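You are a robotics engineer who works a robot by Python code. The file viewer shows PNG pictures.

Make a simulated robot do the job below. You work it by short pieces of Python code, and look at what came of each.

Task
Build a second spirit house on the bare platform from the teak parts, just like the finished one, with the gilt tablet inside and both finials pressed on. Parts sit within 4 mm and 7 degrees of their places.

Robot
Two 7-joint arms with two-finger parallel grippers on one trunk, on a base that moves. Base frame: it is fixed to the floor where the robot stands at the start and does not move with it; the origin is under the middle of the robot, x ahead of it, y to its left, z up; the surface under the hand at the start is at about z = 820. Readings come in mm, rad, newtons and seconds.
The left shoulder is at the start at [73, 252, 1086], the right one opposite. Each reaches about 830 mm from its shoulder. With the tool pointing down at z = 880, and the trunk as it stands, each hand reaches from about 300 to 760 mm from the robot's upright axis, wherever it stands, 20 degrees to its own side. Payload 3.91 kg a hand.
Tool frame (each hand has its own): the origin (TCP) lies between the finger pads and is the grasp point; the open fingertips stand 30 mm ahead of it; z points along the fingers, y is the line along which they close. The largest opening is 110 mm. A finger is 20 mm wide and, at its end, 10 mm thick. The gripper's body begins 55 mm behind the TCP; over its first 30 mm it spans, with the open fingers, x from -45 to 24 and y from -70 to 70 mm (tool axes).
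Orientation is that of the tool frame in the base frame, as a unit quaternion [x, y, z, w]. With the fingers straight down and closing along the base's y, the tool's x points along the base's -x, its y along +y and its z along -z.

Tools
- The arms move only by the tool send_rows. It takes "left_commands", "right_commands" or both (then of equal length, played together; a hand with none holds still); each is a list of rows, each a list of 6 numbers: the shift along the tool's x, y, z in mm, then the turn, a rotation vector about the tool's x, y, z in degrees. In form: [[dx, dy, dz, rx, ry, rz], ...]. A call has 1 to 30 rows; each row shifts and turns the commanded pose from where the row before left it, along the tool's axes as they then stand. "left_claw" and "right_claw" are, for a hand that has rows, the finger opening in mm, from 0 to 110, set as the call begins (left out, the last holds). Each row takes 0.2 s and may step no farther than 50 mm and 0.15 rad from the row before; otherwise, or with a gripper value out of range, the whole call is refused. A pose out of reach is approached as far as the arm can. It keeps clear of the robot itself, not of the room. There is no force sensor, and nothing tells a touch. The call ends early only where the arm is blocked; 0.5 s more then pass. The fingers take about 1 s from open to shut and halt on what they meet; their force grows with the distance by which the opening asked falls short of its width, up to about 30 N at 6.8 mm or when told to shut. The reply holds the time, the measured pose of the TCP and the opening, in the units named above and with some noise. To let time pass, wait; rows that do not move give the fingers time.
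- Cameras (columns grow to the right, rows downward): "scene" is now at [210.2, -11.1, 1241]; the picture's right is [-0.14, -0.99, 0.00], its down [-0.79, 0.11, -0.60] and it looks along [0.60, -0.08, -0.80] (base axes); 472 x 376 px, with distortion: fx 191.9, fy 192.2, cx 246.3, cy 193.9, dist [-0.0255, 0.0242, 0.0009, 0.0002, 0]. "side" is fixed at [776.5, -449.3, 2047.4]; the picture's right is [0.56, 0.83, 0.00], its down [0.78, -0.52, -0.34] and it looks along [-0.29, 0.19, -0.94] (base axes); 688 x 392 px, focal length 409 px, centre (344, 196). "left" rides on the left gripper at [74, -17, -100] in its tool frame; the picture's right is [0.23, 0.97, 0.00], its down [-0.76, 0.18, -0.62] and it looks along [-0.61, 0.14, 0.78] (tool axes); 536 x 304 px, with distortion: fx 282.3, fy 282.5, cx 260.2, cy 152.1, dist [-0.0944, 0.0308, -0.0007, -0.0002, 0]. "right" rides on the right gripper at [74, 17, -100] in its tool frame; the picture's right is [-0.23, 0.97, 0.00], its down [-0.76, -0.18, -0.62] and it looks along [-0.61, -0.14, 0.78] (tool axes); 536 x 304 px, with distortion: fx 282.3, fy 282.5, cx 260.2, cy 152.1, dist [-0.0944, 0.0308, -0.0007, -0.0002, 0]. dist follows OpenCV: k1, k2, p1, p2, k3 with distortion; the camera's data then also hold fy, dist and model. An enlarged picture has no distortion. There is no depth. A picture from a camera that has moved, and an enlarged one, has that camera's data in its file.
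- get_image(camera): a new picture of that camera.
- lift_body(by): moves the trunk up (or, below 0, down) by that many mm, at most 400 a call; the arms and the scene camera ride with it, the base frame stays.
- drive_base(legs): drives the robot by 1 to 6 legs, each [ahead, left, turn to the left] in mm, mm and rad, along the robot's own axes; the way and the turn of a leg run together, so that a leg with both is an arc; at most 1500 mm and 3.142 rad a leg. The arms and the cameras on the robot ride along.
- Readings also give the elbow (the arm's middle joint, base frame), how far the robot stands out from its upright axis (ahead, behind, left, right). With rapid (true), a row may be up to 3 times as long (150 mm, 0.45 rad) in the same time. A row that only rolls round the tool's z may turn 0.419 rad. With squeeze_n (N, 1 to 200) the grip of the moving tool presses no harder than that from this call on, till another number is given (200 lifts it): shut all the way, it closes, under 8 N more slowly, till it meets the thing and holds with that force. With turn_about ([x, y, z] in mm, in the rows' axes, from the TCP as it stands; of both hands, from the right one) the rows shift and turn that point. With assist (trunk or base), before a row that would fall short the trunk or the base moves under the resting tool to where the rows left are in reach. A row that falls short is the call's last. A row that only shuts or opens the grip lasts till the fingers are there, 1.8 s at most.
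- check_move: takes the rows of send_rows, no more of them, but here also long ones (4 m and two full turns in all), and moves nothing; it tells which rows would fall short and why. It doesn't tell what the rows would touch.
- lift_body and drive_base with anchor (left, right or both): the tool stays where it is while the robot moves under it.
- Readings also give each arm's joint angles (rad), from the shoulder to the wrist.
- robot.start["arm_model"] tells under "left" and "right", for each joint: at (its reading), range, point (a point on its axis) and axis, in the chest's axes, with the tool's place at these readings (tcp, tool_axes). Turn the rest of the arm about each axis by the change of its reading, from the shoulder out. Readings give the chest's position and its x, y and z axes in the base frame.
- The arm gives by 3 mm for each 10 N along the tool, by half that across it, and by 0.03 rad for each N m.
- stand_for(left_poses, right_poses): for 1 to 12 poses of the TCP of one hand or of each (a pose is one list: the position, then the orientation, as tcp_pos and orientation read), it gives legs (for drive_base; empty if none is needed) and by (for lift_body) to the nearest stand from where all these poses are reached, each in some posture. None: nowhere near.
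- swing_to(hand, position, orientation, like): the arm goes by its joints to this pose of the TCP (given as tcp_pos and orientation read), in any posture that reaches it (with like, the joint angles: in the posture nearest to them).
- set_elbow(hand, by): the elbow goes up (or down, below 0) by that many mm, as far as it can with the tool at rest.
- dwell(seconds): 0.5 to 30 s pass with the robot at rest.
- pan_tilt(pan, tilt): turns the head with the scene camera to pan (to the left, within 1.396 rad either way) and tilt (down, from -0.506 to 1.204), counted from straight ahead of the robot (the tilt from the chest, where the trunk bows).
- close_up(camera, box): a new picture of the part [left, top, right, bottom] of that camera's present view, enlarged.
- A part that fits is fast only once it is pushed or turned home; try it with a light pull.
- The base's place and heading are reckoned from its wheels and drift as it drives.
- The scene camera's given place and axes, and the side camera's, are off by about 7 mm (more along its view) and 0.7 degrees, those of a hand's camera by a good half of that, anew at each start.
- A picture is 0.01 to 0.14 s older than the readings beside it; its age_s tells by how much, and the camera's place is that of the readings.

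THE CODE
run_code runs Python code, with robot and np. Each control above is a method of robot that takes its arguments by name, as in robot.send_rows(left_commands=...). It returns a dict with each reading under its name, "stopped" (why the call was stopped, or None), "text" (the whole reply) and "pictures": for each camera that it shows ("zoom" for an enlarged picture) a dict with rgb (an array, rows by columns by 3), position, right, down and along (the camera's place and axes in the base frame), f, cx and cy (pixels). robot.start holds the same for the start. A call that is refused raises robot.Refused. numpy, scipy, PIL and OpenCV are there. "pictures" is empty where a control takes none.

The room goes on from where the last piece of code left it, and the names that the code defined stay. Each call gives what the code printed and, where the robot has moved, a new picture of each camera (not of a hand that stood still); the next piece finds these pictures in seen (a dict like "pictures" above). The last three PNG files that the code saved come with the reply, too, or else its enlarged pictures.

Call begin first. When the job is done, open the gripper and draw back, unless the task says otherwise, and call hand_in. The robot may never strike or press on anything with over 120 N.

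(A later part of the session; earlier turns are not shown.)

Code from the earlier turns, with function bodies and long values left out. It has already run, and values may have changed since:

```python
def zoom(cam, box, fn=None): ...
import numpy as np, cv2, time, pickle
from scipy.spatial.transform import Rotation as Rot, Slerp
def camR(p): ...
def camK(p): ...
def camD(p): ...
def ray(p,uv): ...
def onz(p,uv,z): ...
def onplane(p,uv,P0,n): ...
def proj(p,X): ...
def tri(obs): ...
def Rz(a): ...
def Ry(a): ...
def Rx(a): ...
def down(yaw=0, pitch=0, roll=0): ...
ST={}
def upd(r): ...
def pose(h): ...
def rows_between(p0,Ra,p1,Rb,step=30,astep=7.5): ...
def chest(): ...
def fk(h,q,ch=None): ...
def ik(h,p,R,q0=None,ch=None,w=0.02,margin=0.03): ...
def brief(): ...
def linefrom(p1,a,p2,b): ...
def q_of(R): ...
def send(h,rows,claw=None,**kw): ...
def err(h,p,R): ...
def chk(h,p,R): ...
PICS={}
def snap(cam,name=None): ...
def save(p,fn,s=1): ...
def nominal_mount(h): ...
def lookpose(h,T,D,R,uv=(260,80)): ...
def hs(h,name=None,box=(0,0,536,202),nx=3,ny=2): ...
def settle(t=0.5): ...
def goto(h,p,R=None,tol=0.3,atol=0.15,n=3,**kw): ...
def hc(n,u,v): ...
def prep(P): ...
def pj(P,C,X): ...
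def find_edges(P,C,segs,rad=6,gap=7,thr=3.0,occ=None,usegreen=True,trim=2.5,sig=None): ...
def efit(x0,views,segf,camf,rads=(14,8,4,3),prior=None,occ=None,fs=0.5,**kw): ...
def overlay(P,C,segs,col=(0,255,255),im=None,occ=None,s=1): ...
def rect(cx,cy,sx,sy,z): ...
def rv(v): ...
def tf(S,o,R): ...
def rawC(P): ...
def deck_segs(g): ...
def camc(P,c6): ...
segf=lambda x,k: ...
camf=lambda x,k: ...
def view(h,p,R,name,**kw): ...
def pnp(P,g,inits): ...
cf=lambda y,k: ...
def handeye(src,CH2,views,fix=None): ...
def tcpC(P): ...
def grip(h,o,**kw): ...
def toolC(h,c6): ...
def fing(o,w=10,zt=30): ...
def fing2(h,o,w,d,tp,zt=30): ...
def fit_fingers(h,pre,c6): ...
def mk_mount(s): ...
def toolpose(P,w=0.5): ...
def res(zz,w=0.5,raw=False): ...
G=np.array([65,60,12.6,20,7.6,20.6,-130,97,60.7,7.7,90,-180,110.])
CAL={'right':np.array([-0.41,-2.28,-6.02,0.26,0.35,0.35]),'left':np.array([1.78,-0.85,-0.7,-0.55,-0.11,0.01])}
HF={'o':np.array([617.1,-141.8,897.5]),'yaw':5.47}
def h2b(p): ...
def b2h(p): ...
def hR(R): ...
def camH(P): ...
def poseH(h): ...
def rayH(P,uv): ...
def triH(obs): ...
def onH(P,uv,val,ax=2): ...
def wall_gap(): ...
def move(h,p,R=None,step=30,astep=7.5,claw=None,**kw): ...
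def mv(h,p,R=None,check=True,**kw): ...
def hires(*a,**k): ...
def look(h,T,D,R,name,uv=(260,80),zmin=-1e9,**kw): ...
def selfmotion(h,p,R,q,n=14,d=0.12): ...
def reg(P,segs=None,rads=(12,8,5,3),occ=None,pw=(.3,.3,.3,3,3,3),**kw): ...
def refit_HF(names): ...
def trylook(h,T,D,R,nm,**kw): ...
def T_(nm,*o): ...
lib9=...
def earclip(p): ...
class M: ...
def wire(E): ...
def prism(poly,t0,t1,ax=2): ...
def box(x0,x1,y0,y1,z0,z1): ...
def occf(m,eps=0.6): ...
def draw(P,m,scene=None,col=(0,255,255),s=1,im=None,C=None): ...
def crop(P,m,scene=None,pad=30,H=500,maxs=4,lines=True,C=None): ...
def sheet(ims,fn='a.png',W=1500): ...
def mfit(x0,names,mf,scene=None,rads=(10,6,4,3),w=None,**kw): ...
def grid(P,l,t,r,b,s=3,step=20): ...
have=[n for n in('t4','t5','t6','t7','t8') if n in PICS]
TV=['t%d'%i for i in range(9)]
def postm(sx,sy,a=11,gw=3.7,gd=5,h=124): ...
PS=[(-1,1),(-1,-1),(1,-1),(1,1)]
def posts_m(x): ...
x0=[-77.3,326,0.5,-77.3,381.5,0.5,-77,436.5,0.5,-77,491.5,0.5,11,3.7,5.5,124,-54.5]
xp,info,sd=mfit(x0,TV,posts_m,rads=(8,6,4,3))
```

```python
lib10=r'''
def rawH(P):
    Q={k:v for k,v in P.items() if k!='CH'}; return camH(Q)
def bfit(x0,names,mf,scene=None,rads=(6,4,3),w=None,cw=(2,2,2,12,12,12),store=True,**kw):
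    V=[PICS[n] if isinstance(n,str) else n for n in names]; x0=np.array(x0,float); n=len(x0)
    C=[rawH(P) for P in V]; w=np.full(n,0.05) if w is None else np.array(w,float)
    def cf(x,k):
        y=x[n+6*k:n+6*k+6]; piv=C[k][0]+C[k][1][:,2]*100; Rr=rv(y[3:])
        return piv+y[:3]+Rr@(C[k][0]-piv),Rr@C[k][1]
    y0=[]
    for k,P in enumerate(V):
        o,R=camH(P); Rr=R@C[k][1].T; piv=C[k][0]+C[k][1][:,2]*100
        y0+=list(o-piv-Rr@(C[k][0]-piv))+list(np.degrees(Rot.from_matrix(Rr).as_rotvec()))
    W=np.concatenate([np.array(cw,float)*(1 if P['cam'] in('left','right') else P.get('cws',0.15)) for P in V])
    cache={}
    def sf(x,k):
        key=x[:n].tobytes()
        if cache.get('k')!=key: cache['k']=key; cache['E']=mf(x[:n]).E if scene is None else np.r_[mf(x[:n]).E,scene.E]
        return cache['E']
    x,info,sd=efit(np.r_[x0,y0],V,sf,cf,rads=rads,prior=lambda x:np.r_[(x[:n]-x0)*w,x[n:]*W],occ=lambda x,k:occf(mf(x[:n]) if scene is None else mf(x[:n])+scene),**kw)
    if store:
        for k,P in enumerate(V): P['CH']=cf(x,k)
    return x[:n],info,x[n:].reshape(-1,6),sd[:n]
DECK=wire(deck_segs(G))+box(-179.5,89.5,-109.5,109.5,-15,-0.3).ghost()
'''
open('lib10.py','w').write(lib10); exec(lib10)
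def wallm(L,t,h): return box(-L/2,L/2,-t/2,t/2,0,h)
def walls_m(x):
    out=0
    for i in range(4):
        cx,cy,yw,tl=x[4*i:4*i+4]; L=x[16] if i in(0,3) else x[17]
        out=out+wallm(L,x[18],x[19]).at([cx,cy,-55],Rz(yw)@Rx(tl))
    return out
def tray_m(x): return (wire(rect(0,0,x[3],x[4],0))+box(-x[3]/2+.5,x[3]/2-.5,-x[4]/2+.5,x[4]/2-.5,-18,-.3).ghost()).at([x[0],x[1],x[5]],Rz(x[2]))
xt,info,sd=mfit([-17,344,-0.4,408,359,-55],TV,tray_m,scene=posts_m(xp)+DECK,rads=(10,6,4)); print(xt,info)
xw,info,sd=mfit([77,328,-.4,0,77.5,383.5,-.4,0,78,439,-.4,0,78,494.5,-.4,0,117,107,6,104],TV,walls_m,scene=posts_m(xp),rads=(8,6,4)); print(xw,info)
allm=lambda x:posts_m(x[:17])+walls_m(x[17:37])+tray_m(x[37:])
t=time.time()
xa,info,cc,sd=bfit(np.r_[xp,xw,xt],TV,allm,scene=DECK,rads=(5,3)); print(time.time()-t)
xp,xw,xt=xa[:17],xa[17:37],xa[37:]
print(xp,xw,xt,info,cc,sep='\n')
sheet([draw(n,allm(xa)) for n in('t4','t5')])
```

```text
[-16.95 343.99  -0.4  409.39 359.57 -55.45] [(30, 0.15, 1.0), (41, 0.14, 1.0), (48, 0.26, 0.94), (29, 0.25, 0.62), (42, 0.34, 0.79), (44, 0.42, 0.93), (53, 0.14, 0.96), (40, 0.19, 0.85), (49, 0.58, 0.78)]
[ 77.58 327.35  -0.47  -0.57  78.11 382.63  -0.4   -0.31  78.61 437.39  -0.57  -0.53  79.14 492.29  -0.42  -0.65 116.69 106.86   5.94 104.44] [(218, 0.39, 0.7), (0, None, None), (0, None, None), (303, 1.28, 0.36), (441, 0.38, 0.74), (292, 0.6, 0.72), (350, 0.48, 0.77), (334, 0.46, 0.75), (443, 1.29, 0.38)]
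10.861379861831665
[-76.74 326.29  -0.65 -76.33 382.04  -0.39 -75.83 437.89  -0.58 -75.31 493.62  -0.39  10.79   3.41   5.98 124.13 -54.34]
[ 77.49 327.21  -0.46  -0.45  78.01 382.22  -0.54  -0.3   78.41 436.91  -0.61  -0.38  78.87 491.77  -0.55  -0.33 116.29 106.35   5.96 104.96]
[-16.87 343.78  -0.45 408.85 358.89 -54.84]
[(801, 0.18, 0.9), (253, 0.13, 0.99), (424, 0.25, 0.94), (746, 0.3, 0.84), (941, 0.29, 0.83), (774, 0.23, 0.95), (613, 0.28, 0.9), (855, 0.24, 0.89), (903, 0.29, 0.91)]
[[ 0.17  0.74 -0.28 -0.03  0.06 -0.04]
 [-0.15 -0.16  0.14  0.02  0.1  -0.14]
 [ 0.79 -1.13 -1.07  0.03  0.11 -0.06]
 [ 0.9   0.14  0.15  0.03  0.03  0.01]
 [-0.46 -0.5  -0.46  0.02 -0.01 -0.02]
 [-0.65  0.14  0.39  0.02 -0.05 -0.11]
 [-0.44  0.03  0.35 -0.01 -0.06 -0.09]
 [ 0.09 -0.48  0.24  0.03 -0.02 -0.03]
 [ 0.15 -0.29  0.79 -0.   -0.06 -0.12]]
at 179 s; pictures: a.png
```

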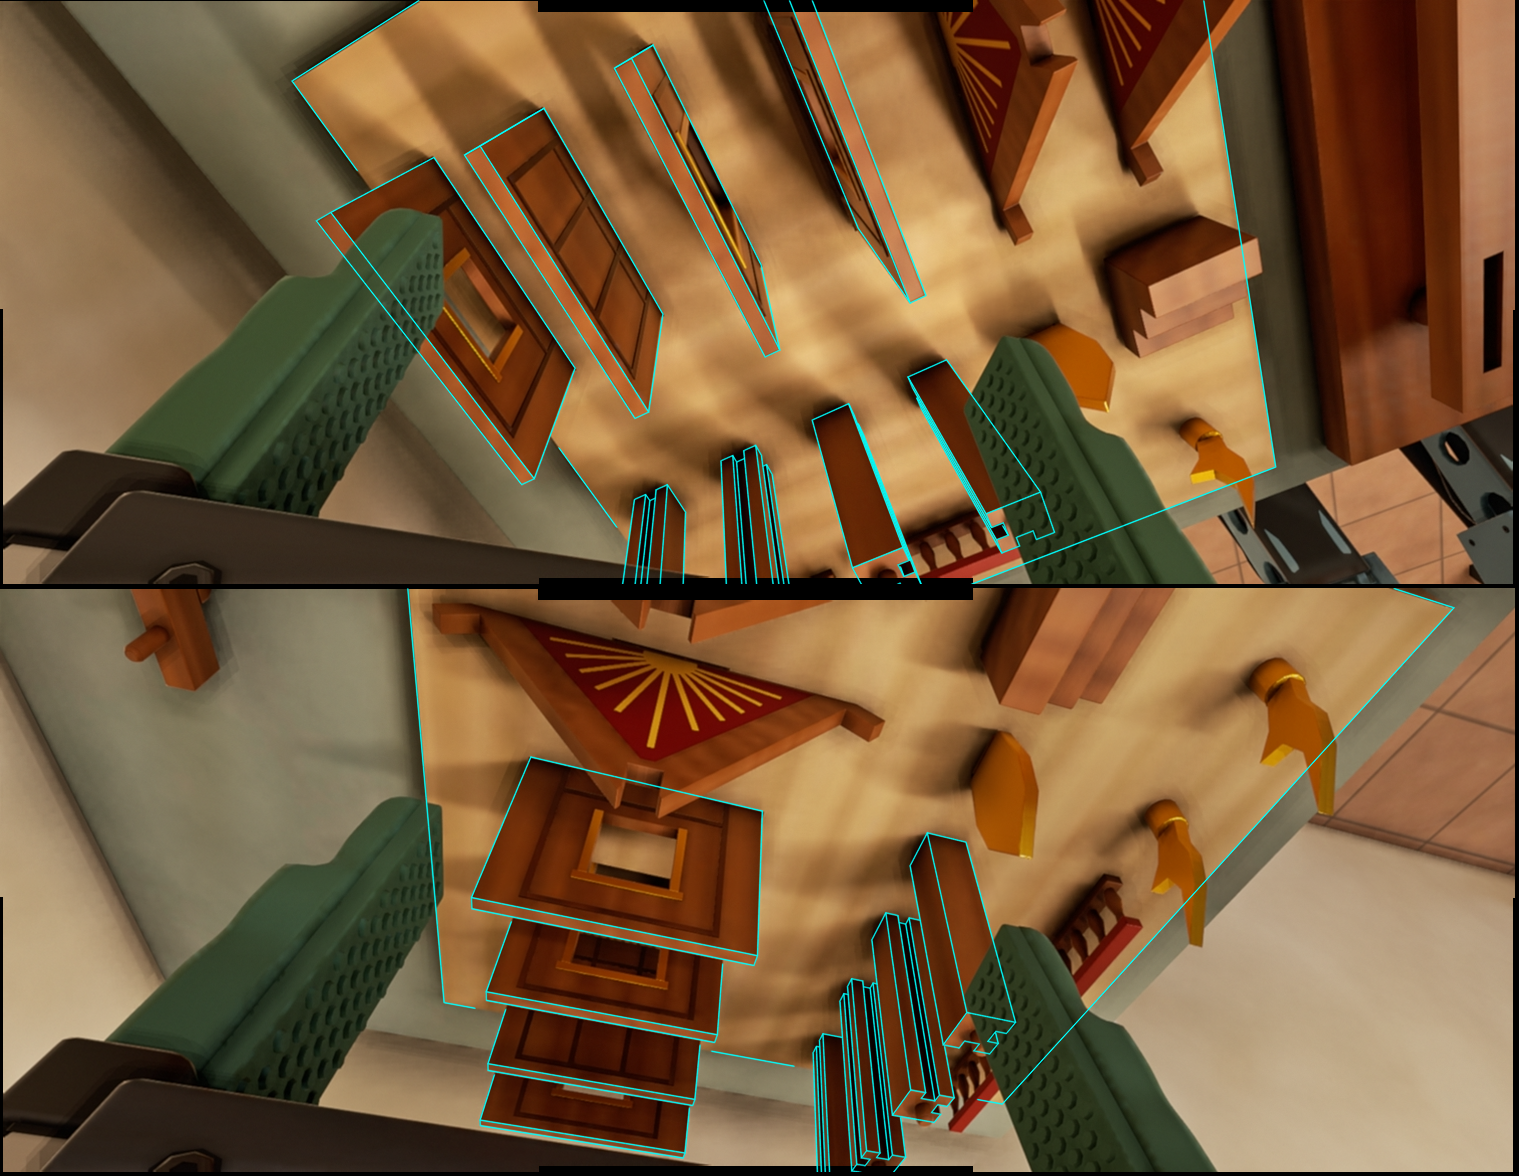

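```python
lib11=r'''
def toolH(P):
    t,Rm=toolC(P['cam'],CAL[P['cam']]); o,R=camH(P); B=R@Rm.T
    return o-B@t,B
def eul(R,Rref=None):
    return np.degrees(Rot.from_matrix(R@(np.eye(3) if Rref is None else Rref).T).as_rotvec())
def est(h):
    """tool pose in the house frame, mean of both readings"""
    P=snap(h); a,B=toolpose(P); return b2h(a),Rz(HF['yaw']).T@B
def rel(h,dp=(0,0,0),dr=(0,0,0),piv=None,step=10,astep=3,claw=None,cur=None,**kw):
    a,B=cur if cur is not None else poseH(h); Rr=rv(np.array(dr,float))
    a2=a+np.array(dp,float) if piv is None else np.array(piv,float)+Rr@(a-np.array(piv,float))+np.array(dp,float)
    rows=rows_between(a,B,a2,Rr@B,step,astep)
    for i in range(0,len(rows),30):
        r=send(h,rows[i:i+30],claw if i==0 else None,**kw)
        if r['stopped']: raise RuntimeError('stopped '+str(r['stopped']))
    return r
'''
open('lib11.py','w').write(lib11); exec(lib11)
mv('left',[0,100,190],down(45,0)); mv('left',[0,0,150],down(90,0))
def meas():
    P=hs('left'); a0,B0=toolH(P); reg(P,rads=(6,4,3),pw=(.1,.1,.1,1,1,1)); a,B=toolH(P)
    return a+B[:,2]*110,eul(B,down(90)),poseH('left')[0],a0,a
last=None
for d in[(0,0,0),(1,0,0),(0,0.5,0),(-0.3,0,0),(0,0,-3),(0,-0.5,0),(0,0,-30),(0,0,33)]:
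    if any(d): rel('left',d)
    m=meas(); print(d,'tip',m[0],'d',None if last is None else m[0]-last[0],'rot',m[1],'| vis',m[4],'read-vis',m[2]-m[4],'mean-vis',m[3]-m[4]); last=m
save(PICS['t0']['rgb'][::8,::8],'a.png')
```

```text
(0, 0, 0) tip [ 0.55 -1.91 41.21] d None rot [-0.17  0.23  0.07] | vis [  0.99  -1.59 151.21] read-vis [-0.47  0.47  0.37] mean-vis [-0.63  0.45 -0.09]
(1, 0, 0) tip [ 1.53 -1.86 41.35] d [0.97 0.05 0.14] rot [-0.25  0.19 -0.08] | vis [  1.89  -1.37 151.35] read-vis [-0.18  0.14 -0.87] mean-vis [-0.12 -0.1  -0.31]
(0, 0.5, 0) tip [ 0.56 -0.52 41.1 ] d [-0.97  1.34 -0.26] rot [-0.28  0.21 -0.09] | vis [  0.95   0.03 151.09] read-vis [0.12 0.41 0.29] mean-vis [-0.05  0.01  0.48]
(-0.3, 0, 0) tip [ 0.62 -0.56 41.26] d [ 0.06 -0.04  0.16] rot [-0.29  0.2  -0.09] | vis [  1.    -0.   151.25] read-vis [0.08 0.44 0.23] mean-vis [-0.09 -0.01  0.42]
(0, 0, -3) tip [ 0.71 -0.74 37.53] d [ 0.09 -0.18 -3.73] rot [-0.27  0.18 -0.09] | vis [  1.06  -0.22 147.53] read-vis [-0.04  1.17  0.56] mean-vis [-0.    0.81  0.14]
(0, -0.5, 0) tip [ 0.64 -0.69 37.46] d [-0.07  0.04 -0.07] rot [-0.27  0.17 -0.1 ] | vis [  0.98  -0.18 147.46] read-vis [-0.06  1.14  0.53] mean-vis [-0.02  0.79  0.17]
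(0, 0, -30) tip [-0.11 -0.86  7.15] d [ -0.75  -0.16 -30.31] rot [-0.22  0.15 -0.07] | vis [  0.18  -0.44 117.15] read-vis [-0.91 -0.15 -0.07] mean-vis [-0.39  0.42 -0.09]
(0, 0, 33) tip [ 0.46 -0.38 40.82] d [ 0.57  0.47 33.67] rot [-0.34  0.21 -0.09] | vis [  0.86   0.26 150.82] read-vis [-0.04 -0.4   0.36] mean-vis [ 0.11 -0.17  0.24]
at 188 s; pictures: scene, left, side, a.png
```

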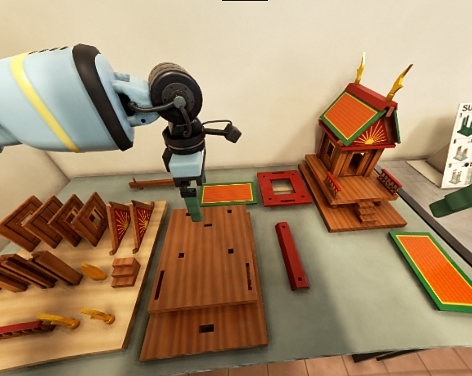

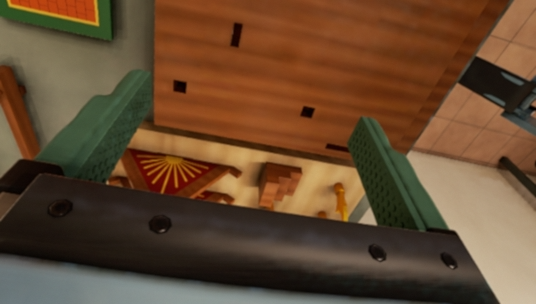

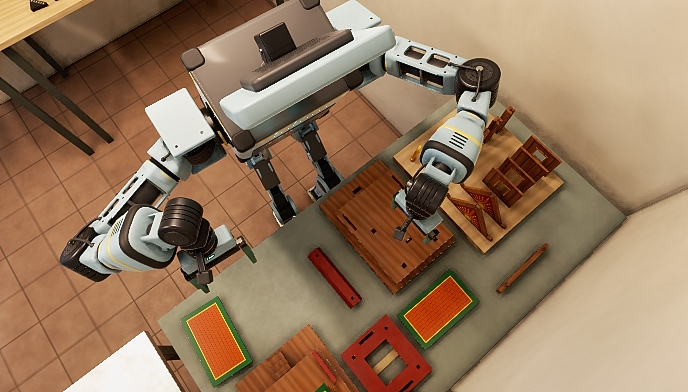

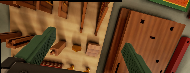

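```python
def qmeas():
    P=hires('left',(120,0,400,158),1,1); reg(P,rads=(6,3),pw=(.1,.1,.1,1,1,1)); a,B=toolH(P)
    return a+B[:,2]*110,eul(B,down(90))
m0=qmeas(); cum=np.zeros(3)
def test(rows_list):
    global cum
    for ds in rows_list:
        B=poseH('left')[1]
        send('left',[list(map(float,B.T@np.array(d,float)))+[0,0,0] for d in ds]); cum+=np.sum(ds,0)
        m=qmeas(); print(cum,'err',m[0]-m0[0]-cum,m[1]-m0[1],np.array(ST['left_joint angles']).round(3).tolist(),ST['chest position'],ST['time_s'])
test([[(0,0,0)]]*1+[[(0.3,0,0)]]*6+[[(-0.3,0,0)]]*6)
print()
test([[(0,0,5),(0,0,0),(0,0,0),(dx,dy,-5)] for dx,dy in[(0,0),(0,0),(.3,0),(.3,0),(0,.3),(0,.3),(-.6,0),(0,-.6)]])
save(PICS['t0']['rgb'][::8,::8],'a.png')
```

```text
[0. 0. 0.] err [ 0.08  0.11 -0.06] [-0.   -0.03 -0.  ] [2.279, 0.476, -1.67, 1.646, -1.33, 1.576, -0.318] [151.7, -248.8, 1159.4] 188.3
[0.3 0.  0. ] err [ 0.37 -0.63 -0.2 ] [ 0.05 -0.   -0.01] [2.279, 0.473, -1.67, 1.642, -1.33, 1.576, -0.319] [151.7, -248.8, 1159.4] 189.1
[0.6 0.  0. ] err [-0.02 -0.55 -0.1 ] [ 0.03 -0.05 -0.04] [2.279, 0.473, -1.67, 1.642, -1.33, 1.576, -0.318] [151.7, -248.8, 1159.4] 189.4
[0.9 0.  0. ] err [-0.2  -0.46 -0.07] [0.02 0.01 0.02] [2.279, 0.473, -1.67, 1.642, -1.33, 1.576, -0.318] [151.7, -248.8, 1159.4] 189.7
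[1.2 0.  0. ] err [ 0.39 -0.5  -0.92] [ 0.03 -0.06 -0.01] [2.278, 0.473, -1.67, 1.639, -1.332, 1.574, -0.321] [151.7, -248.8, 1159.4] 190.2
[1.5 0.  0. ] err [ 0.13 -0.57 -1.03] [ 0.03 -0.06 -0.02] [2.278, 0.473, -1.67, 1.639, -1.332, 1.574, -0.321] [151.7, -248.8, 1159.4] 190.5
[1.8 0.  0. ] err [-0.2  -0.52 -0.14] [ 0.02 -0.06 -0.02] [2.279, 0.473, -1.67, 1.639, -1.33, 1.576, -0.321] [151.7, -248.8, 1159.4] 191.1
[1.5 0.  0. ] err [ 0.16 -0.56  0.03] [-0.02 -0.03 -0.01] [2.279, 0.471, -1.67, 1.639, -1.33, 1.576, -0.321] [151.7, -248.8, 1159.4] 191.4
[1.2 0.  0. ] err [ 0.44 -0.62 -0.01] [ 0.02 -0.04 -0.01] [2.279, 0.471, -1.67, 1.639, -1.33, 1.576, -0.321] [151.7, -248.8, 1159.4] 191.7
[0.9 0.  0. ] err [ 0.58 -1.62 -0.02] [ 0.05 -0.05 -0.04] [2.279, 0.469, -1.669, 1.637, -1.33, 1.576, -0.319] [151.7, -248.8, 1159.4] 192.3
[0.6 0.  0. ] err [ 0.9  -1.67 -0.09] [ 0.05 -0.05 -0.02] [2.279, 0.469, -1.669, 1.637, -1.33, 1.576, -0.319] [151.7, -248.8, 1159.4] 192.6
[0.3 0.  0. ] err [ 0.4  -0.52 -0.28] [0.05 0.   0.03] [2.279, 0.473, -1.669, 1.642, -1.33, 1.576, -0.318] [151.7, -248.8, 1159.4] 193.0
[-0.  0.  0.] err [ 0.73 -0.54 -0.14] [0.04 0.01 0.04] [2.279, 0.473, -1.669, 1.642, -1.33, 1.576, -0.318] [151.7, -248.9, 1159.4] 193.3

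[-0.  0.  0.] err [ 0.56 -1.19  0.41] [-0.   -0.09 -0.03] [2.279, 0.471, -1.667, 1.641, -1.332, 1.578, -0.318] [151.8, -248.8, 1159.4] 194.5
[-0.  0.  0.] err [ 0.35 -1.02  0.16] [ 0.   -0.04 -0.05] [2.278, 0.473, -1.665, 1.642, -1.332, 1.578, -0.318] [151.8, -248.8, 1159.4] 195.6
[0.3 0.  0. ] err [-0.26 -0.88  0.19] [ 0.02 -0.02 -0.01] [2.276, 0.473, -1.663, 1.644, -1.333, 1.58, -0.316] [151.8, -248.8, 1159.4] 196.7
[0.6 0.  0. ] err [-0.55 -0.88  0.17] [ 0.03 -0.01 -0.01] [2.276, 0.473, -1.662, 1.644, -1.333, 1.581, -0.316] [151.8, -248.8, 1159.4] 197.8
[0.6 0.3 0. ] err [0.64 0.06 0.26] [ 0.   -0.09 -0.05] [2.274, 0.475, -1.662, 1.641, -1.335, 1.583, -0.319] [151.8, -248.8, 1159.4] 198.9
[0.6 0.6 0. ] err [ 0.65 -0.36 -0.75] [ 0.01 -0.07 -0.02] [2.271, 0.475, -1.66, 1.642, -1.339, 1.581, -0.319] [151.7, -248.8, 1159.4] 200.3
[-0.   0.6  0. ] err [-0.38 -1.15  0.28] [ 0.03 -0.03 -0.02] [2.272, 0.475, -1.658, 1.646, -1.337, 1.585, -0.314] [151.8, -248.9, 1159.4] 201.4
[-0.  0.  0.] err [-0.15 -0.34 -0.47] [ 0.02 -0.1  -0.03] [2.269, 0.475, -1.656, 1.648, -1.339, 1.585, -0.312] [151.8, -248.8, 1159.4] 202.6
at 203 s; pictures: scene, side, a.png
```

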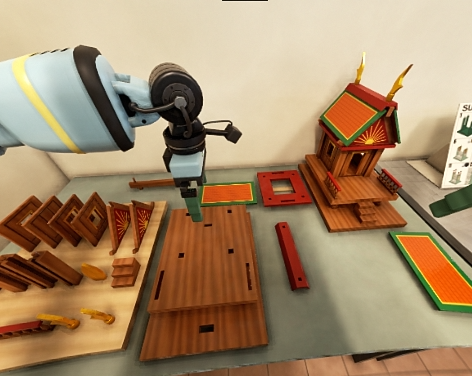

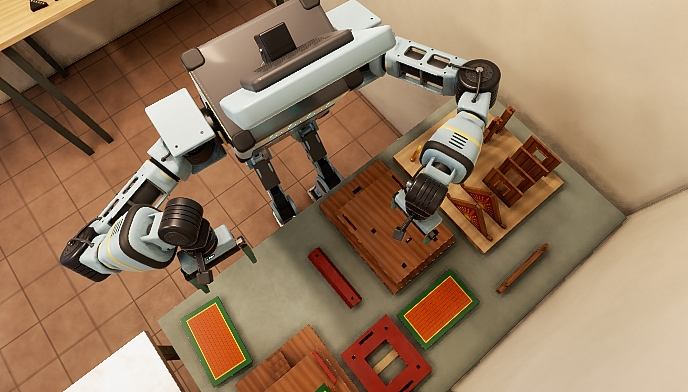

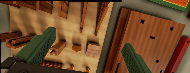

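```python
lib12=r'''
def fine(h,p,R,tol=0.7,atol=0.2,n=4,**kw):
    p=np.array(p,float)
    for i in range(n+1):
        a,B=est(h); e=p-a; r=eul(R,B)
        if (np.linalg.norm(e)<tol and np.linalg.norm(r)<atol) or i==n: break
        if np.linalg.norm(e)>15 or np.linalg.norm(r)>4: raise RuntimeError('far off %s %s'%(e,r))
        rel(h,e,r,cur=(a,B),**kw)
    return -e,-r
def go(h,p,R,tol=0.7,**kw):
    mv(h,p,R,**kw); return fine(h,p,R,tol=tol)
def szoom(T,size=80,name=None,nx=1,ny=1,cam='scene'):
    p=robot.get_image(camera=cam)['pictures'][cam]; c=proj(p,h2b(T)); H_,W_=p['rgb'].shape[:2]
    w=size; hh=size*H_/W_*ny/nx
    l=float(np.clip(c[0]-w/2,0,W_-w)); t=float(np.clip(c[1]-hh/2,0,H_-hh))
    return hires(cam,(l,t,l+w,t+hh),nx,ny,name)
def head_at(T):
    d=h2b(T)-np.array(robot.get_image(camera='scene')['pictures']['scene']['position']); hd=ST['robot x, y, heading'][2]
    ch=np.arcsin(-ST['chest axes'][0][2])
    pan=float(np.clip(np.arctan2(d[1],d[0])-hd,-1.39,1.39)); tilt=float(np.clip(np.arctan2(-d[2],np.hypot(d[0],d[1])),-0.5,1.2))
    upd(robot.pan_tilt(pan=pan,tilt=tilt))
'''
open('lib12.py','w').write(lib12); exec(lib12)
POST=[postm(*PS[i],10.9,3.45,6,124.5) for i in range(4)]
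PT=[np.array([xp[3*i],xp[3*i+1],-54.6]) for i in range(4)]
R=down(89.5)
mv('left',[-20,120,170],R,claw=50)
print(go('left',PT[0]+[0,0,185],R))
print(go('left',PT[0]+[0,0,102],R,step=15))
head_at([-40,200,30])
P=hs('left','p'); save(draw(P,posts_m(xp)),'a.png'); save(szoom(PT[0]+[0,0,80],110),'b.png')
```

```text
(array([-0.15,  0.65,  0.83]), array([ 0.14, -0.09, -0.14]))
(array([-0.31, -0.3 , -0.4 ]), array([ 0.27, -0.25, -0.17]))
at 215 s; pictures: scene, left, side, a.png, b.png
```

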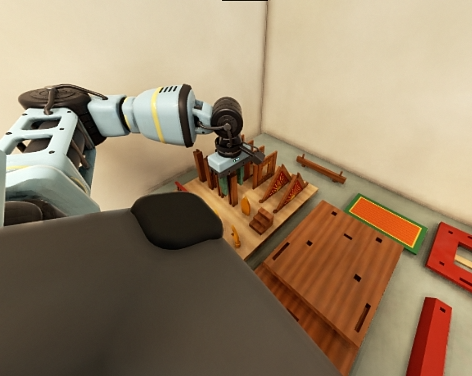

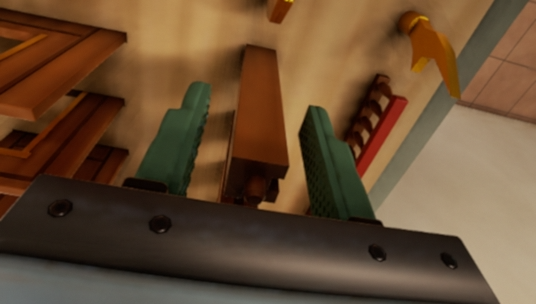

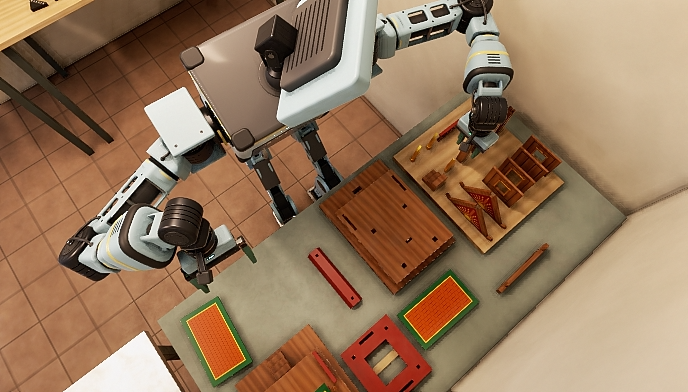

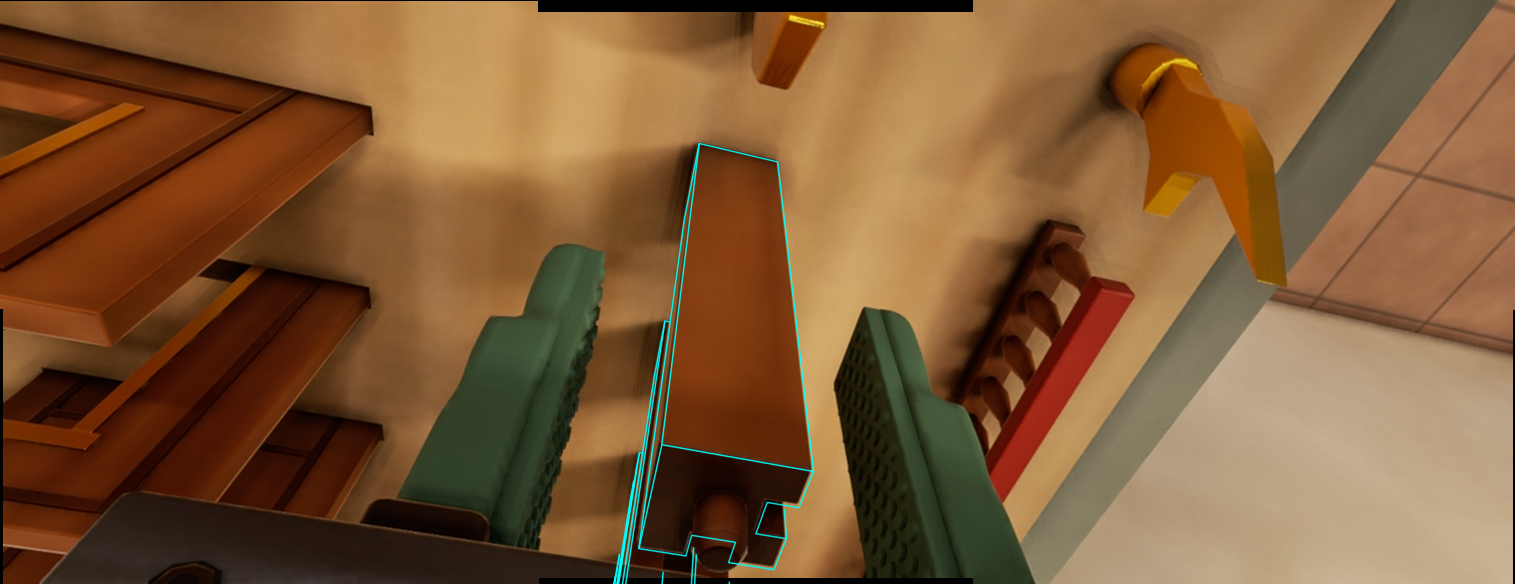

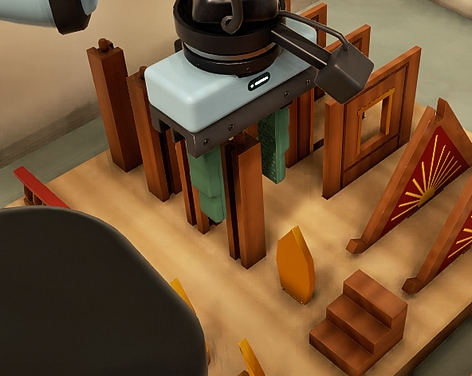

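```python
lib13=r'''
HELD={}
def inhand(h,m,o,R,P=None,w=(1,1,1,2,2,2),rads=(8,5,3),**kw):
    """fit the pose (tool frame) of model m in the hand's own picture"""
    if P is None: P=hs(h)
    C=toolC(h,CAL[h]); Q=dict(P); Q['CH']=C
    f=lambda y:m.at(o+y[:3],rv(y[3:])@R)
    y,info,sd=mfit(np.zeros(6),[Q],f,rads=rads,w=w,**kw)
    return o+y[:3],rv(y[3:])@R,y,info,Q
def grasp(h,o,R,**kw):
    """shut the hand; note where the part (pose o,R in the house frame) is in the hand"""
    a,B=est(h); grip(h,0,**kw); settle()
    oi=B.T@(np.array(o,float)-a); HELD[h]=(oi,B.T@R); print('opening',ST[h+'_opening'],'in hand',oi)
def tool_for(h,o,R):
    oi,Ri=HELD[h]; B=R@Ri.T; return np.array(o,float)-B@oi,B
'''
open('lib13.py','w').write(lib13); exec(lib13)
grasp('left',PT[0],Rz(-0.5))
rel('left',(0,0,24),step=4); rel('left',(0,0,40),step=10)
o,R_,y,info,Q=inhand('left',POST[0],*HELD['left']); print(o,y,info,poseH('left')[0])
save(draw(Q,POST[0].at(o,R_)),'a.png'); save(szoom(PT[0]+[0,0,50],50),'b.png')
```

```text
opening 21.6 in hand [ -0.78   0.41 101.79]
[ -0.88   0.08 102.57] [-0.1  -0.33  0.77  0.1   0.17 -0.11] [(98, 0.15, 0.9)] [-76.55 325.86 110.78]
at 218 s; pictures: scene, left, side, a.png, b.png
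```

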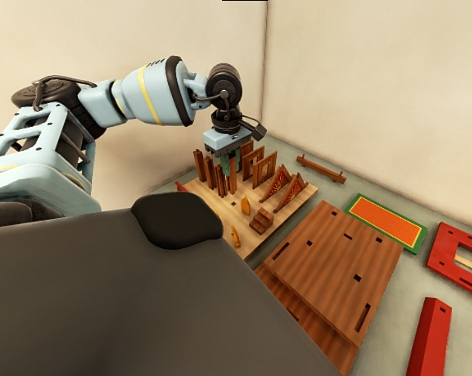

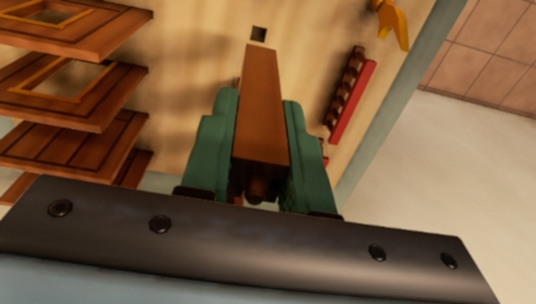

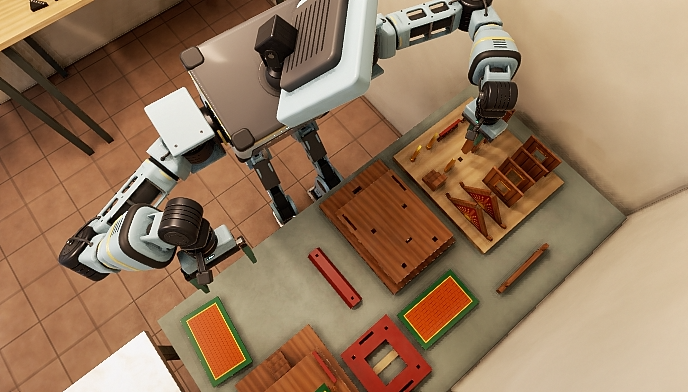

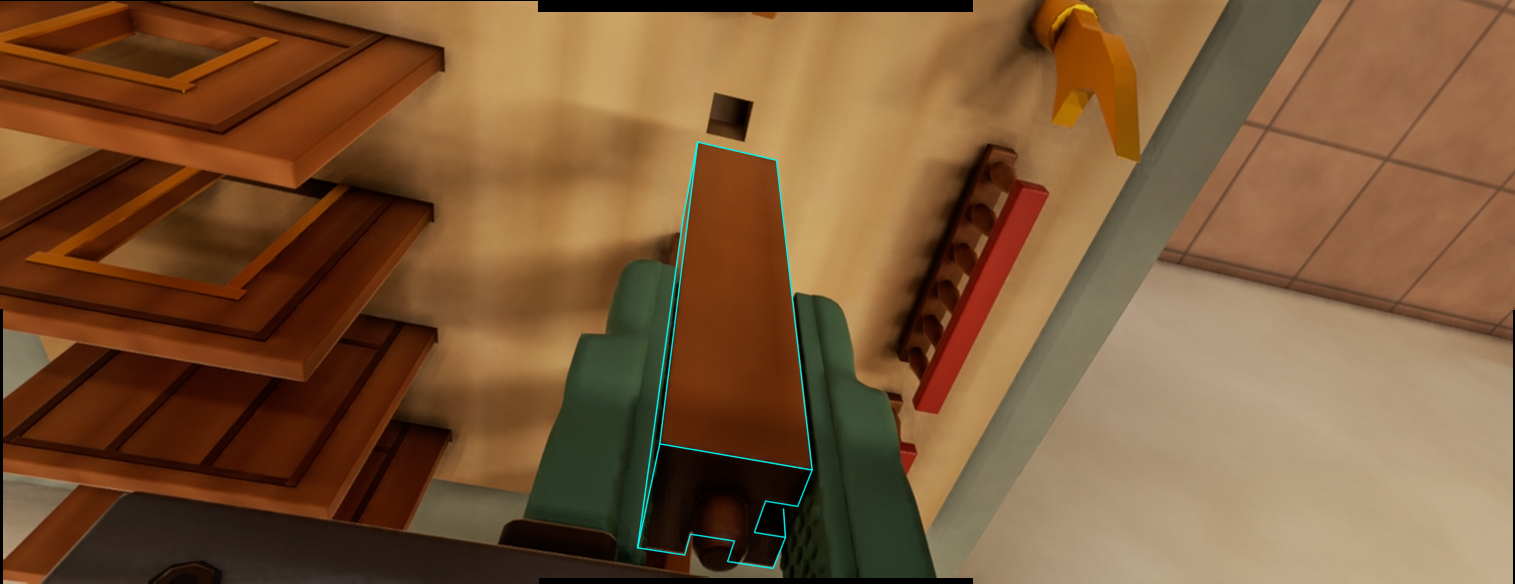

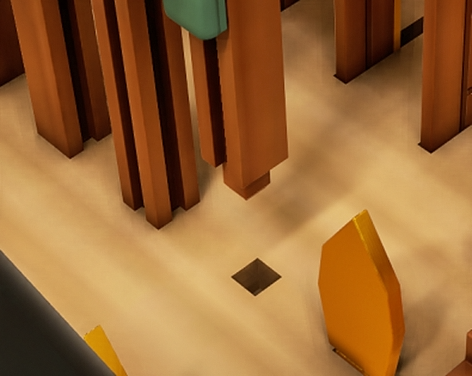

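```python
HELD['left']=(o,R_)
rel('left',(0,0,45),step=15)
PH=[np.array(p,float) for p in[(65,-60,0),(65,60,0),(-65,60,0),(-65,-60,0)]]
p,B=tool_for('left',PH[0]+[0,0,60],np.eye(3))
mv('left',[0,150,p[2]],B); print(go('left',p,B)); 
brief()
for pp,yw,pt in[([-150,-230,40],50,45),([-150,-230,40],30,45),([-120,-260,40],-280,45),([-100,-250,40],-270,45),([-200,-200,40],25,45)]:
    for q7 in(-2.7,2.7):
        q,e1,e2=ik('right',h2b(pp),hR(down(yw,pt)),np.array([1.8,1.0,-0.9,2.0,-1.4,1.5,q7])); print(pp,yw,q,round(e1,1),round(e2,1),b2h(fk('right',q)[2][3]))
save(PICS['t0']['rgb'][::8,::8],'a.png')
```

```text
(array([ 0.96,  0.24, -0.85]), array([-0.01,  0.01,  0.02]))
left [ 689.2 -196.3 1059. ] z [-0.    0.01 -1.  ] y [-1.   -0.09  0.  ] open 21.6 q [ 2.22  0.2  -1.59  1.18 -1.4   1.67 -0.49] elb [496.6, 41.0, 1215.7]
right [ 488.2 -582.6 1137.8] z [ 0.35  0.   -0.94] y [-0.01 -1.   -0.  ] open 110.0 q [ 1.85  1.24 -0.72  2.31 -1.45  1.93  1.03] elb [295.8, -812.7, 1148.3]
base [110.1, -250.3, -0.002] chest [152.5, -249.1, 1157.5] [0.9014, -0.0004, -0.433] trunk [-411.0, 103.0]
[-150, -230, 40] 50 [ 1.3   1.1  -1.1   2.48 -2.13  0.95 -2.78] 2.7 2.5 [-366.14 -610.87  145.52]
[-150, -230, 40] 50 [ 0.61  0.38 -0.19  2.48 -2.23  1.72  2.97] 2.7 2.5 [-410.83 -438.9   -51.13]
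[-150, -230, 40] 30 [ 1.36  0.99 -1.12  2.48 -2.22  1.19 -2.4 ] 13.2 11.2 [-335.42 -593.65  136.35]
[-150, -230, 40] 30 [ 0.59  0.05 -0.11  2.48 -2.56  1.98  2.97] 15.2 10.7 [-402.92 -334.95  -73.22]
[-120, -260, 40] -280 [ 2.58  0.96 -2.54  2.34 -1.99  0.23 -2.97] 7.2 13.9 [-318.9  -594.88  338.45]
[-120, -260, 40] -280 [ 1.33  1.09 -1.02  2.17 -1.44  1.    2.52] 0.0 0.0 [-360.13 -610.6   151.49]
[-100, -250, 40] -270 [ 2.56  0.88 -2.54  2.27 -2.07  0.15 -2.97] 10.3 20.6 [-296.54 -578.12  346.41]
[-100, -250, 40] -270 [ 1.36  0.96 -0.99  2.02 -1.34  1.16  2.32] 0.0 0.0 [-327.67 -588.7   134.42]
[-200, -200, 40] 25 [ 1.59  0.73 -1.29  2.48 -2.07  1.57 -2.06] 25.8 24.8 [-252.59 -537.13  146.9 ]
[-200, -200, 40] 25 [ 0.51  0.02 -0.09  2.48 -2.36  1.98  2.97] 34.6 26.7 [-428.47 -323.36  -78.67]
at 228 s; pictures: scene, left, side, a.png
```

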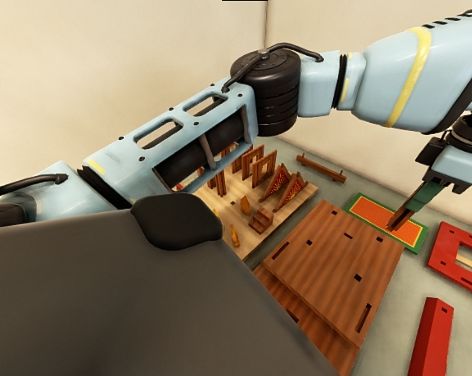

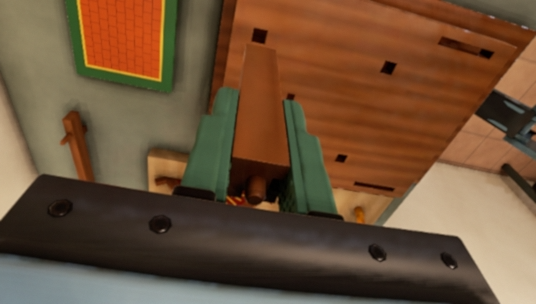

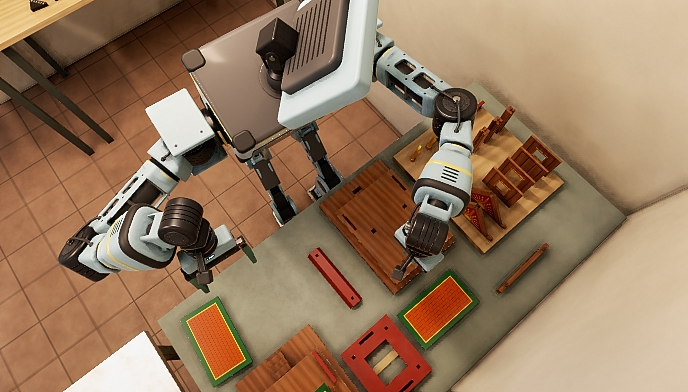

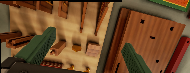

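```python
mv('right',[-130,-330,170],down(-250,10)); mv('right',[-90,-220,90],down(-290,40)); mv('right',[-80,-200,35],down(-292,48))
head_at([0,0,40]); settle()
P=hs('right','v'); print(reg(P)); 
Z=szoom(PH[0]+[0,0,45],95,cam='right')
sheet([draw(P,DECK),cv2.resize(Z['rgb'],None,fx=2,fy=2,interpolation=cv2.INTER_CUBIC)]); brief()
```

```text
(array([-0.02, -0.94,  0.89, -0.06,  0.05,  0.12]), [(184, 0.26, 0.99)])
left [ 688.7 -196.4 1059.5] z [ 0.    0.01 -1.  ] y [-1.   -0.09 -0.  ] open 21.6 q [ 2.22  0.21 -1.59  1.19 -1.4   1.67 -0.49] elb [496.7, 42.9, 1215.9]
right [ 557.3 -348.7  929.6] z [ 0.21  0.71 -0.67] y [-0.96  0.28 -0.  ] open 110.0 q [ 1.52  0.95 -1.29  2.15 -1.74  0.79  2.95] elb [367.7, -756.0, 1051.7]
base [110.1, -250.3, -0.002] chest [151.7, -248.5, 1156.8] [0.9013, -0.0004, -0.4331] trunk [-411.0, 103.0]
at 235 s; pictures: scene, right, side, a.png
```

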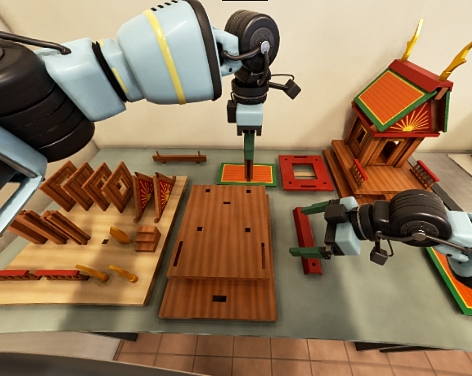

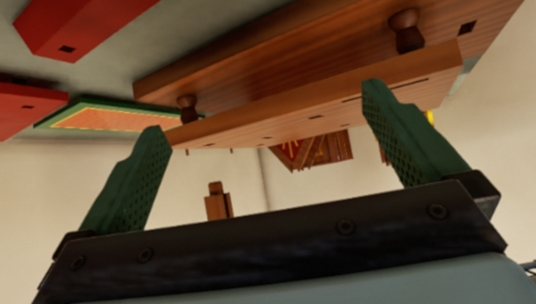

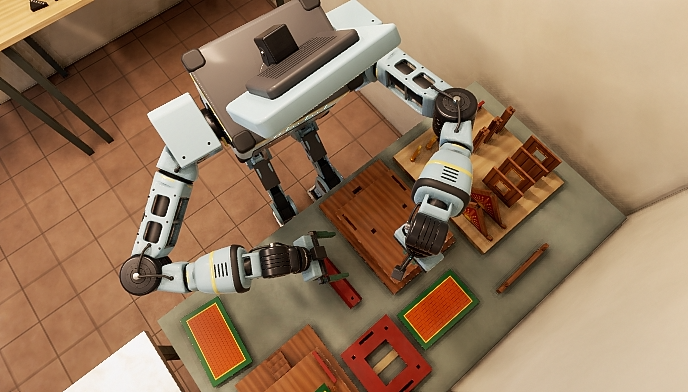

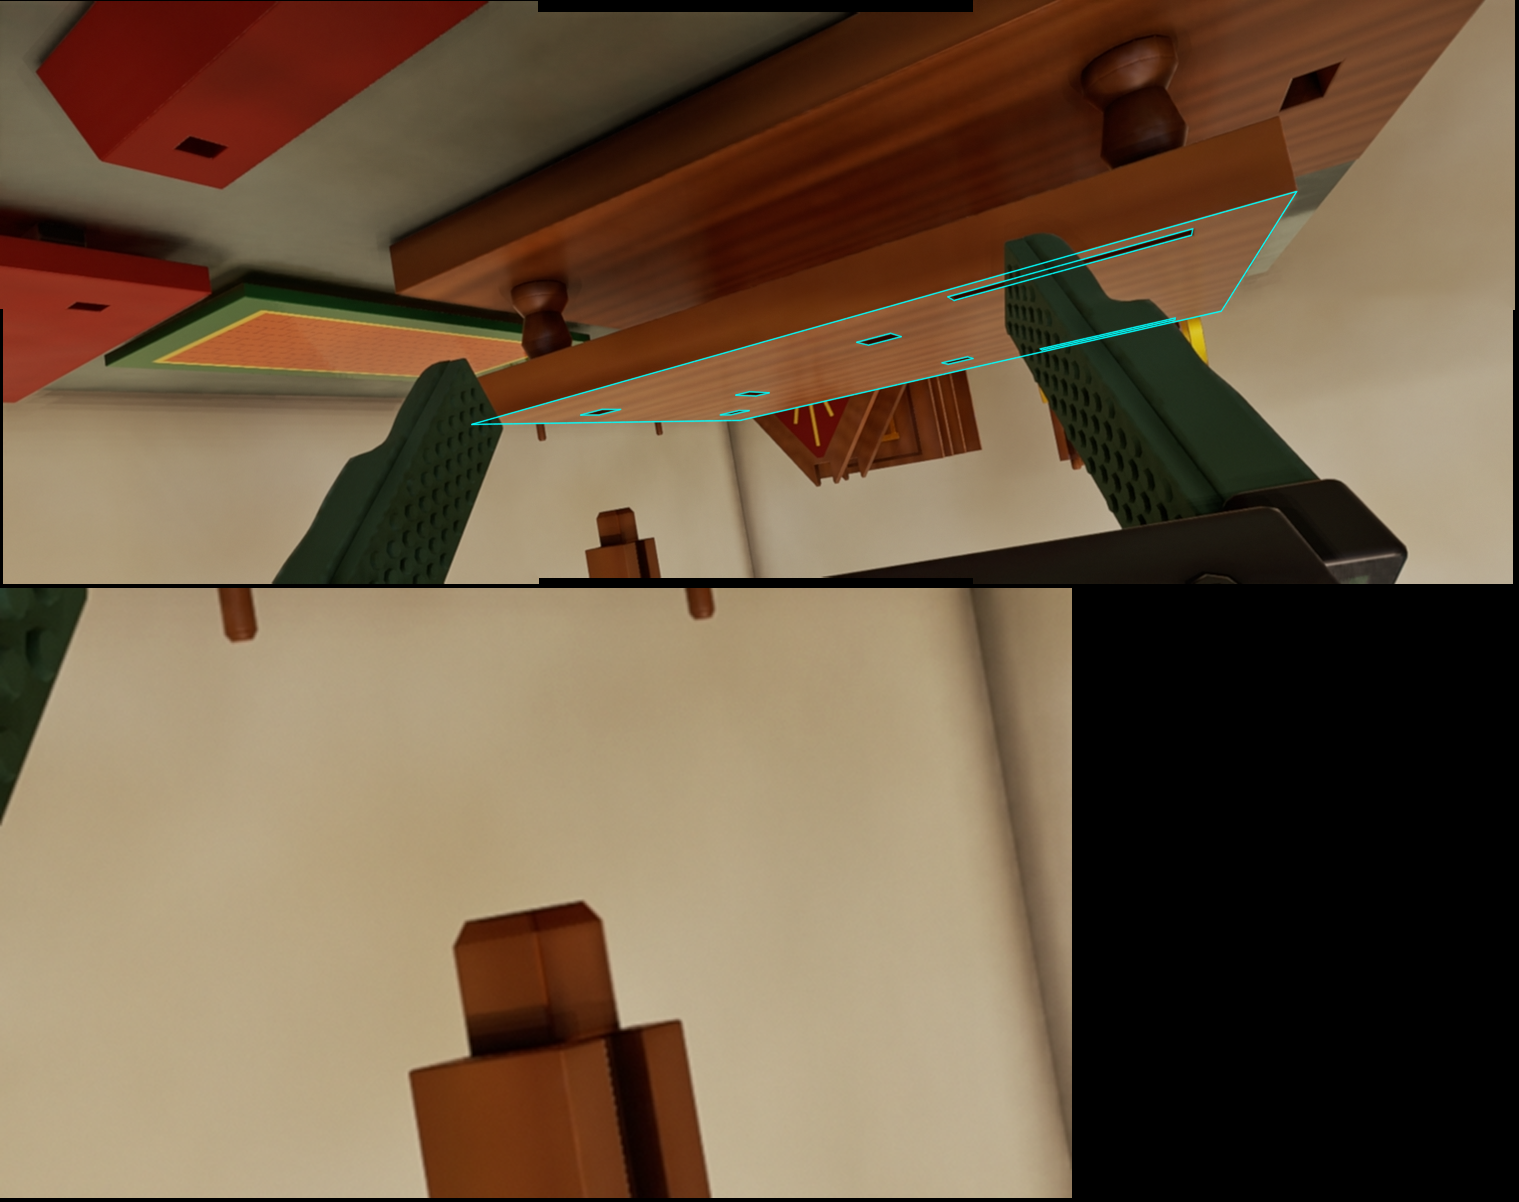

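```python
def frustum(ax,ay,z0,bx,by,z1):
    A=np.array([[-ax,-ay,z0],[ax,-ay,z0],[ax,ay,z0],[-ax,ay,z0]]);B=np.array([[-bx,-by,z1],[bx,-by,z1],[bx,by,z1],[-bx,by,z1]]); j=[1,2,3,0]
    return M(np.r_[np.stack([B,B[j]],1),np.stack([A,B],1)],lambda:np.r_[np.stack([A,A[j],B[j]],1),np.stack([A,B[j],B],1),[B[[0,1,2]],B[[0,2,3]]]])
def tenon(ax,ay,L,c=1.2,cl=2.5): return box(-ax,ax,-ay,ay,-L+cl,0)+frustum(ax,ay,-L+cl,ax-c,ay-c,-L)
POSTT=[POST[i]+tenon(5.9,5.9,15)+box(-3.5,3.5,-3.5,3.5,124,135).ghost() for i in range(4)]
p,B=tool_for('left',PH[0]+[0,0,21],np.eye(3)); print(go('left',p,B,step=10))
S=szoom([-20,0,30],170,nx=2,ny=2,name='s')
best=None
for c6 in([0,0,0,0,0,0],[0,0,10,0,0,0],[0,0,-10,0,0,0],[0,8,0,0,0,0],[0,-8,0,0,0,0]):
    CAL['scene']=np.array(c6,float); y,inf=reg(S,rads=(30,20,12,6,3),pw=(.05,.05,.05,.5,.5,.5)); print(c6,y,inf)
    if best is None or inf[0][0]*inf[0][2]>best[0]: best=(inf[0][0]*inf[0][2],S['CH'])
S['CH']=best[1]
o,R=rawC(S); ob=h2b(S['CH'][0]); Rb=hR(S['CH'][1]); CAL['scene']=np.r_[R.T@(ob-o),eul(R.T@Rb)]; print(CAL['scene'])
L=hs('left','l'); Rr=hs('right','r')
a,B=toolH(L); o0=a+B@HELD['left'][0]; R0_=B@HELD['left'][1]
f=lambda y:(POST[0]+tenon(y[6],y[6],y[7])).at(o0+y[:3],rv(y[3:6])@R0_)
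y,info,cc,sd=bfit([0,0,0,0,0,0,5.9,15],['l','r','s'],f,scene=DECK,rads=(8,5,3)); print(o0,o0+y[:3],eul(rv(y[3:6])@R0_),y[6:],info,cc,sd)
sheet([crop(n,f(y),DECK,H=700,pad=60) for n in 'lrs'])
```

```text
(array([-0.49,  0.26, -0.11]), array([-0.16, -0.11,  0.03]))
[0, 0, 0, 0, 0, 0] [ 5.03  2.78 -4.06  0.07  0.31  0.1 ] [(223, 0.13, 0.99)]
[0, 0, 10, 0, 0, 0] [-1.69  2.62  3.33  0.08  0.31  0.1 ] [(223, 0.13, 0.99)]
[0, 0, -10, 0, 0, 0] [ 11.76   2.93 -11.46   0.07   0.31   0.1 ] [(223, 0.13, 0.99)]
[0, 8, 0, 0, 0, 0] [10.95  2.91  1.31  0.07  0.31  0.1 ] [(223, 0.13, 0.99)]
[0, -8, 0, 0, 0, 0] [-0.88  2.64 -9.44  0.07  0.31  0.1 ] [(223, 0.13, 0.99)]
[-2.66 -1.04  6.43 -0.31 -0.13 -0.02]
[ 64.7  -60.04  20.88] [ 65.35 -60.59  20.6 ] [-0.15  0.03  0.09] [ 5.86 15.03] [(254, 0.29, 0.91), (277, 0.28, 0.94), (315, 0.14, 0.99)] [[ 0.86 -0.45 -0.56  0.02  0.2  -0.01]
 [-0.28 -1.11  0.81 -0.07  0.04  0.11]
 [ 0.01 -0.23 -0.11  0.04 -0.    0.  ]] [0.07 0.06 0.08 0.05 0.07 0.18 0.06 0.12]
at 237 s; pictures: scene, left, side, a.png
```

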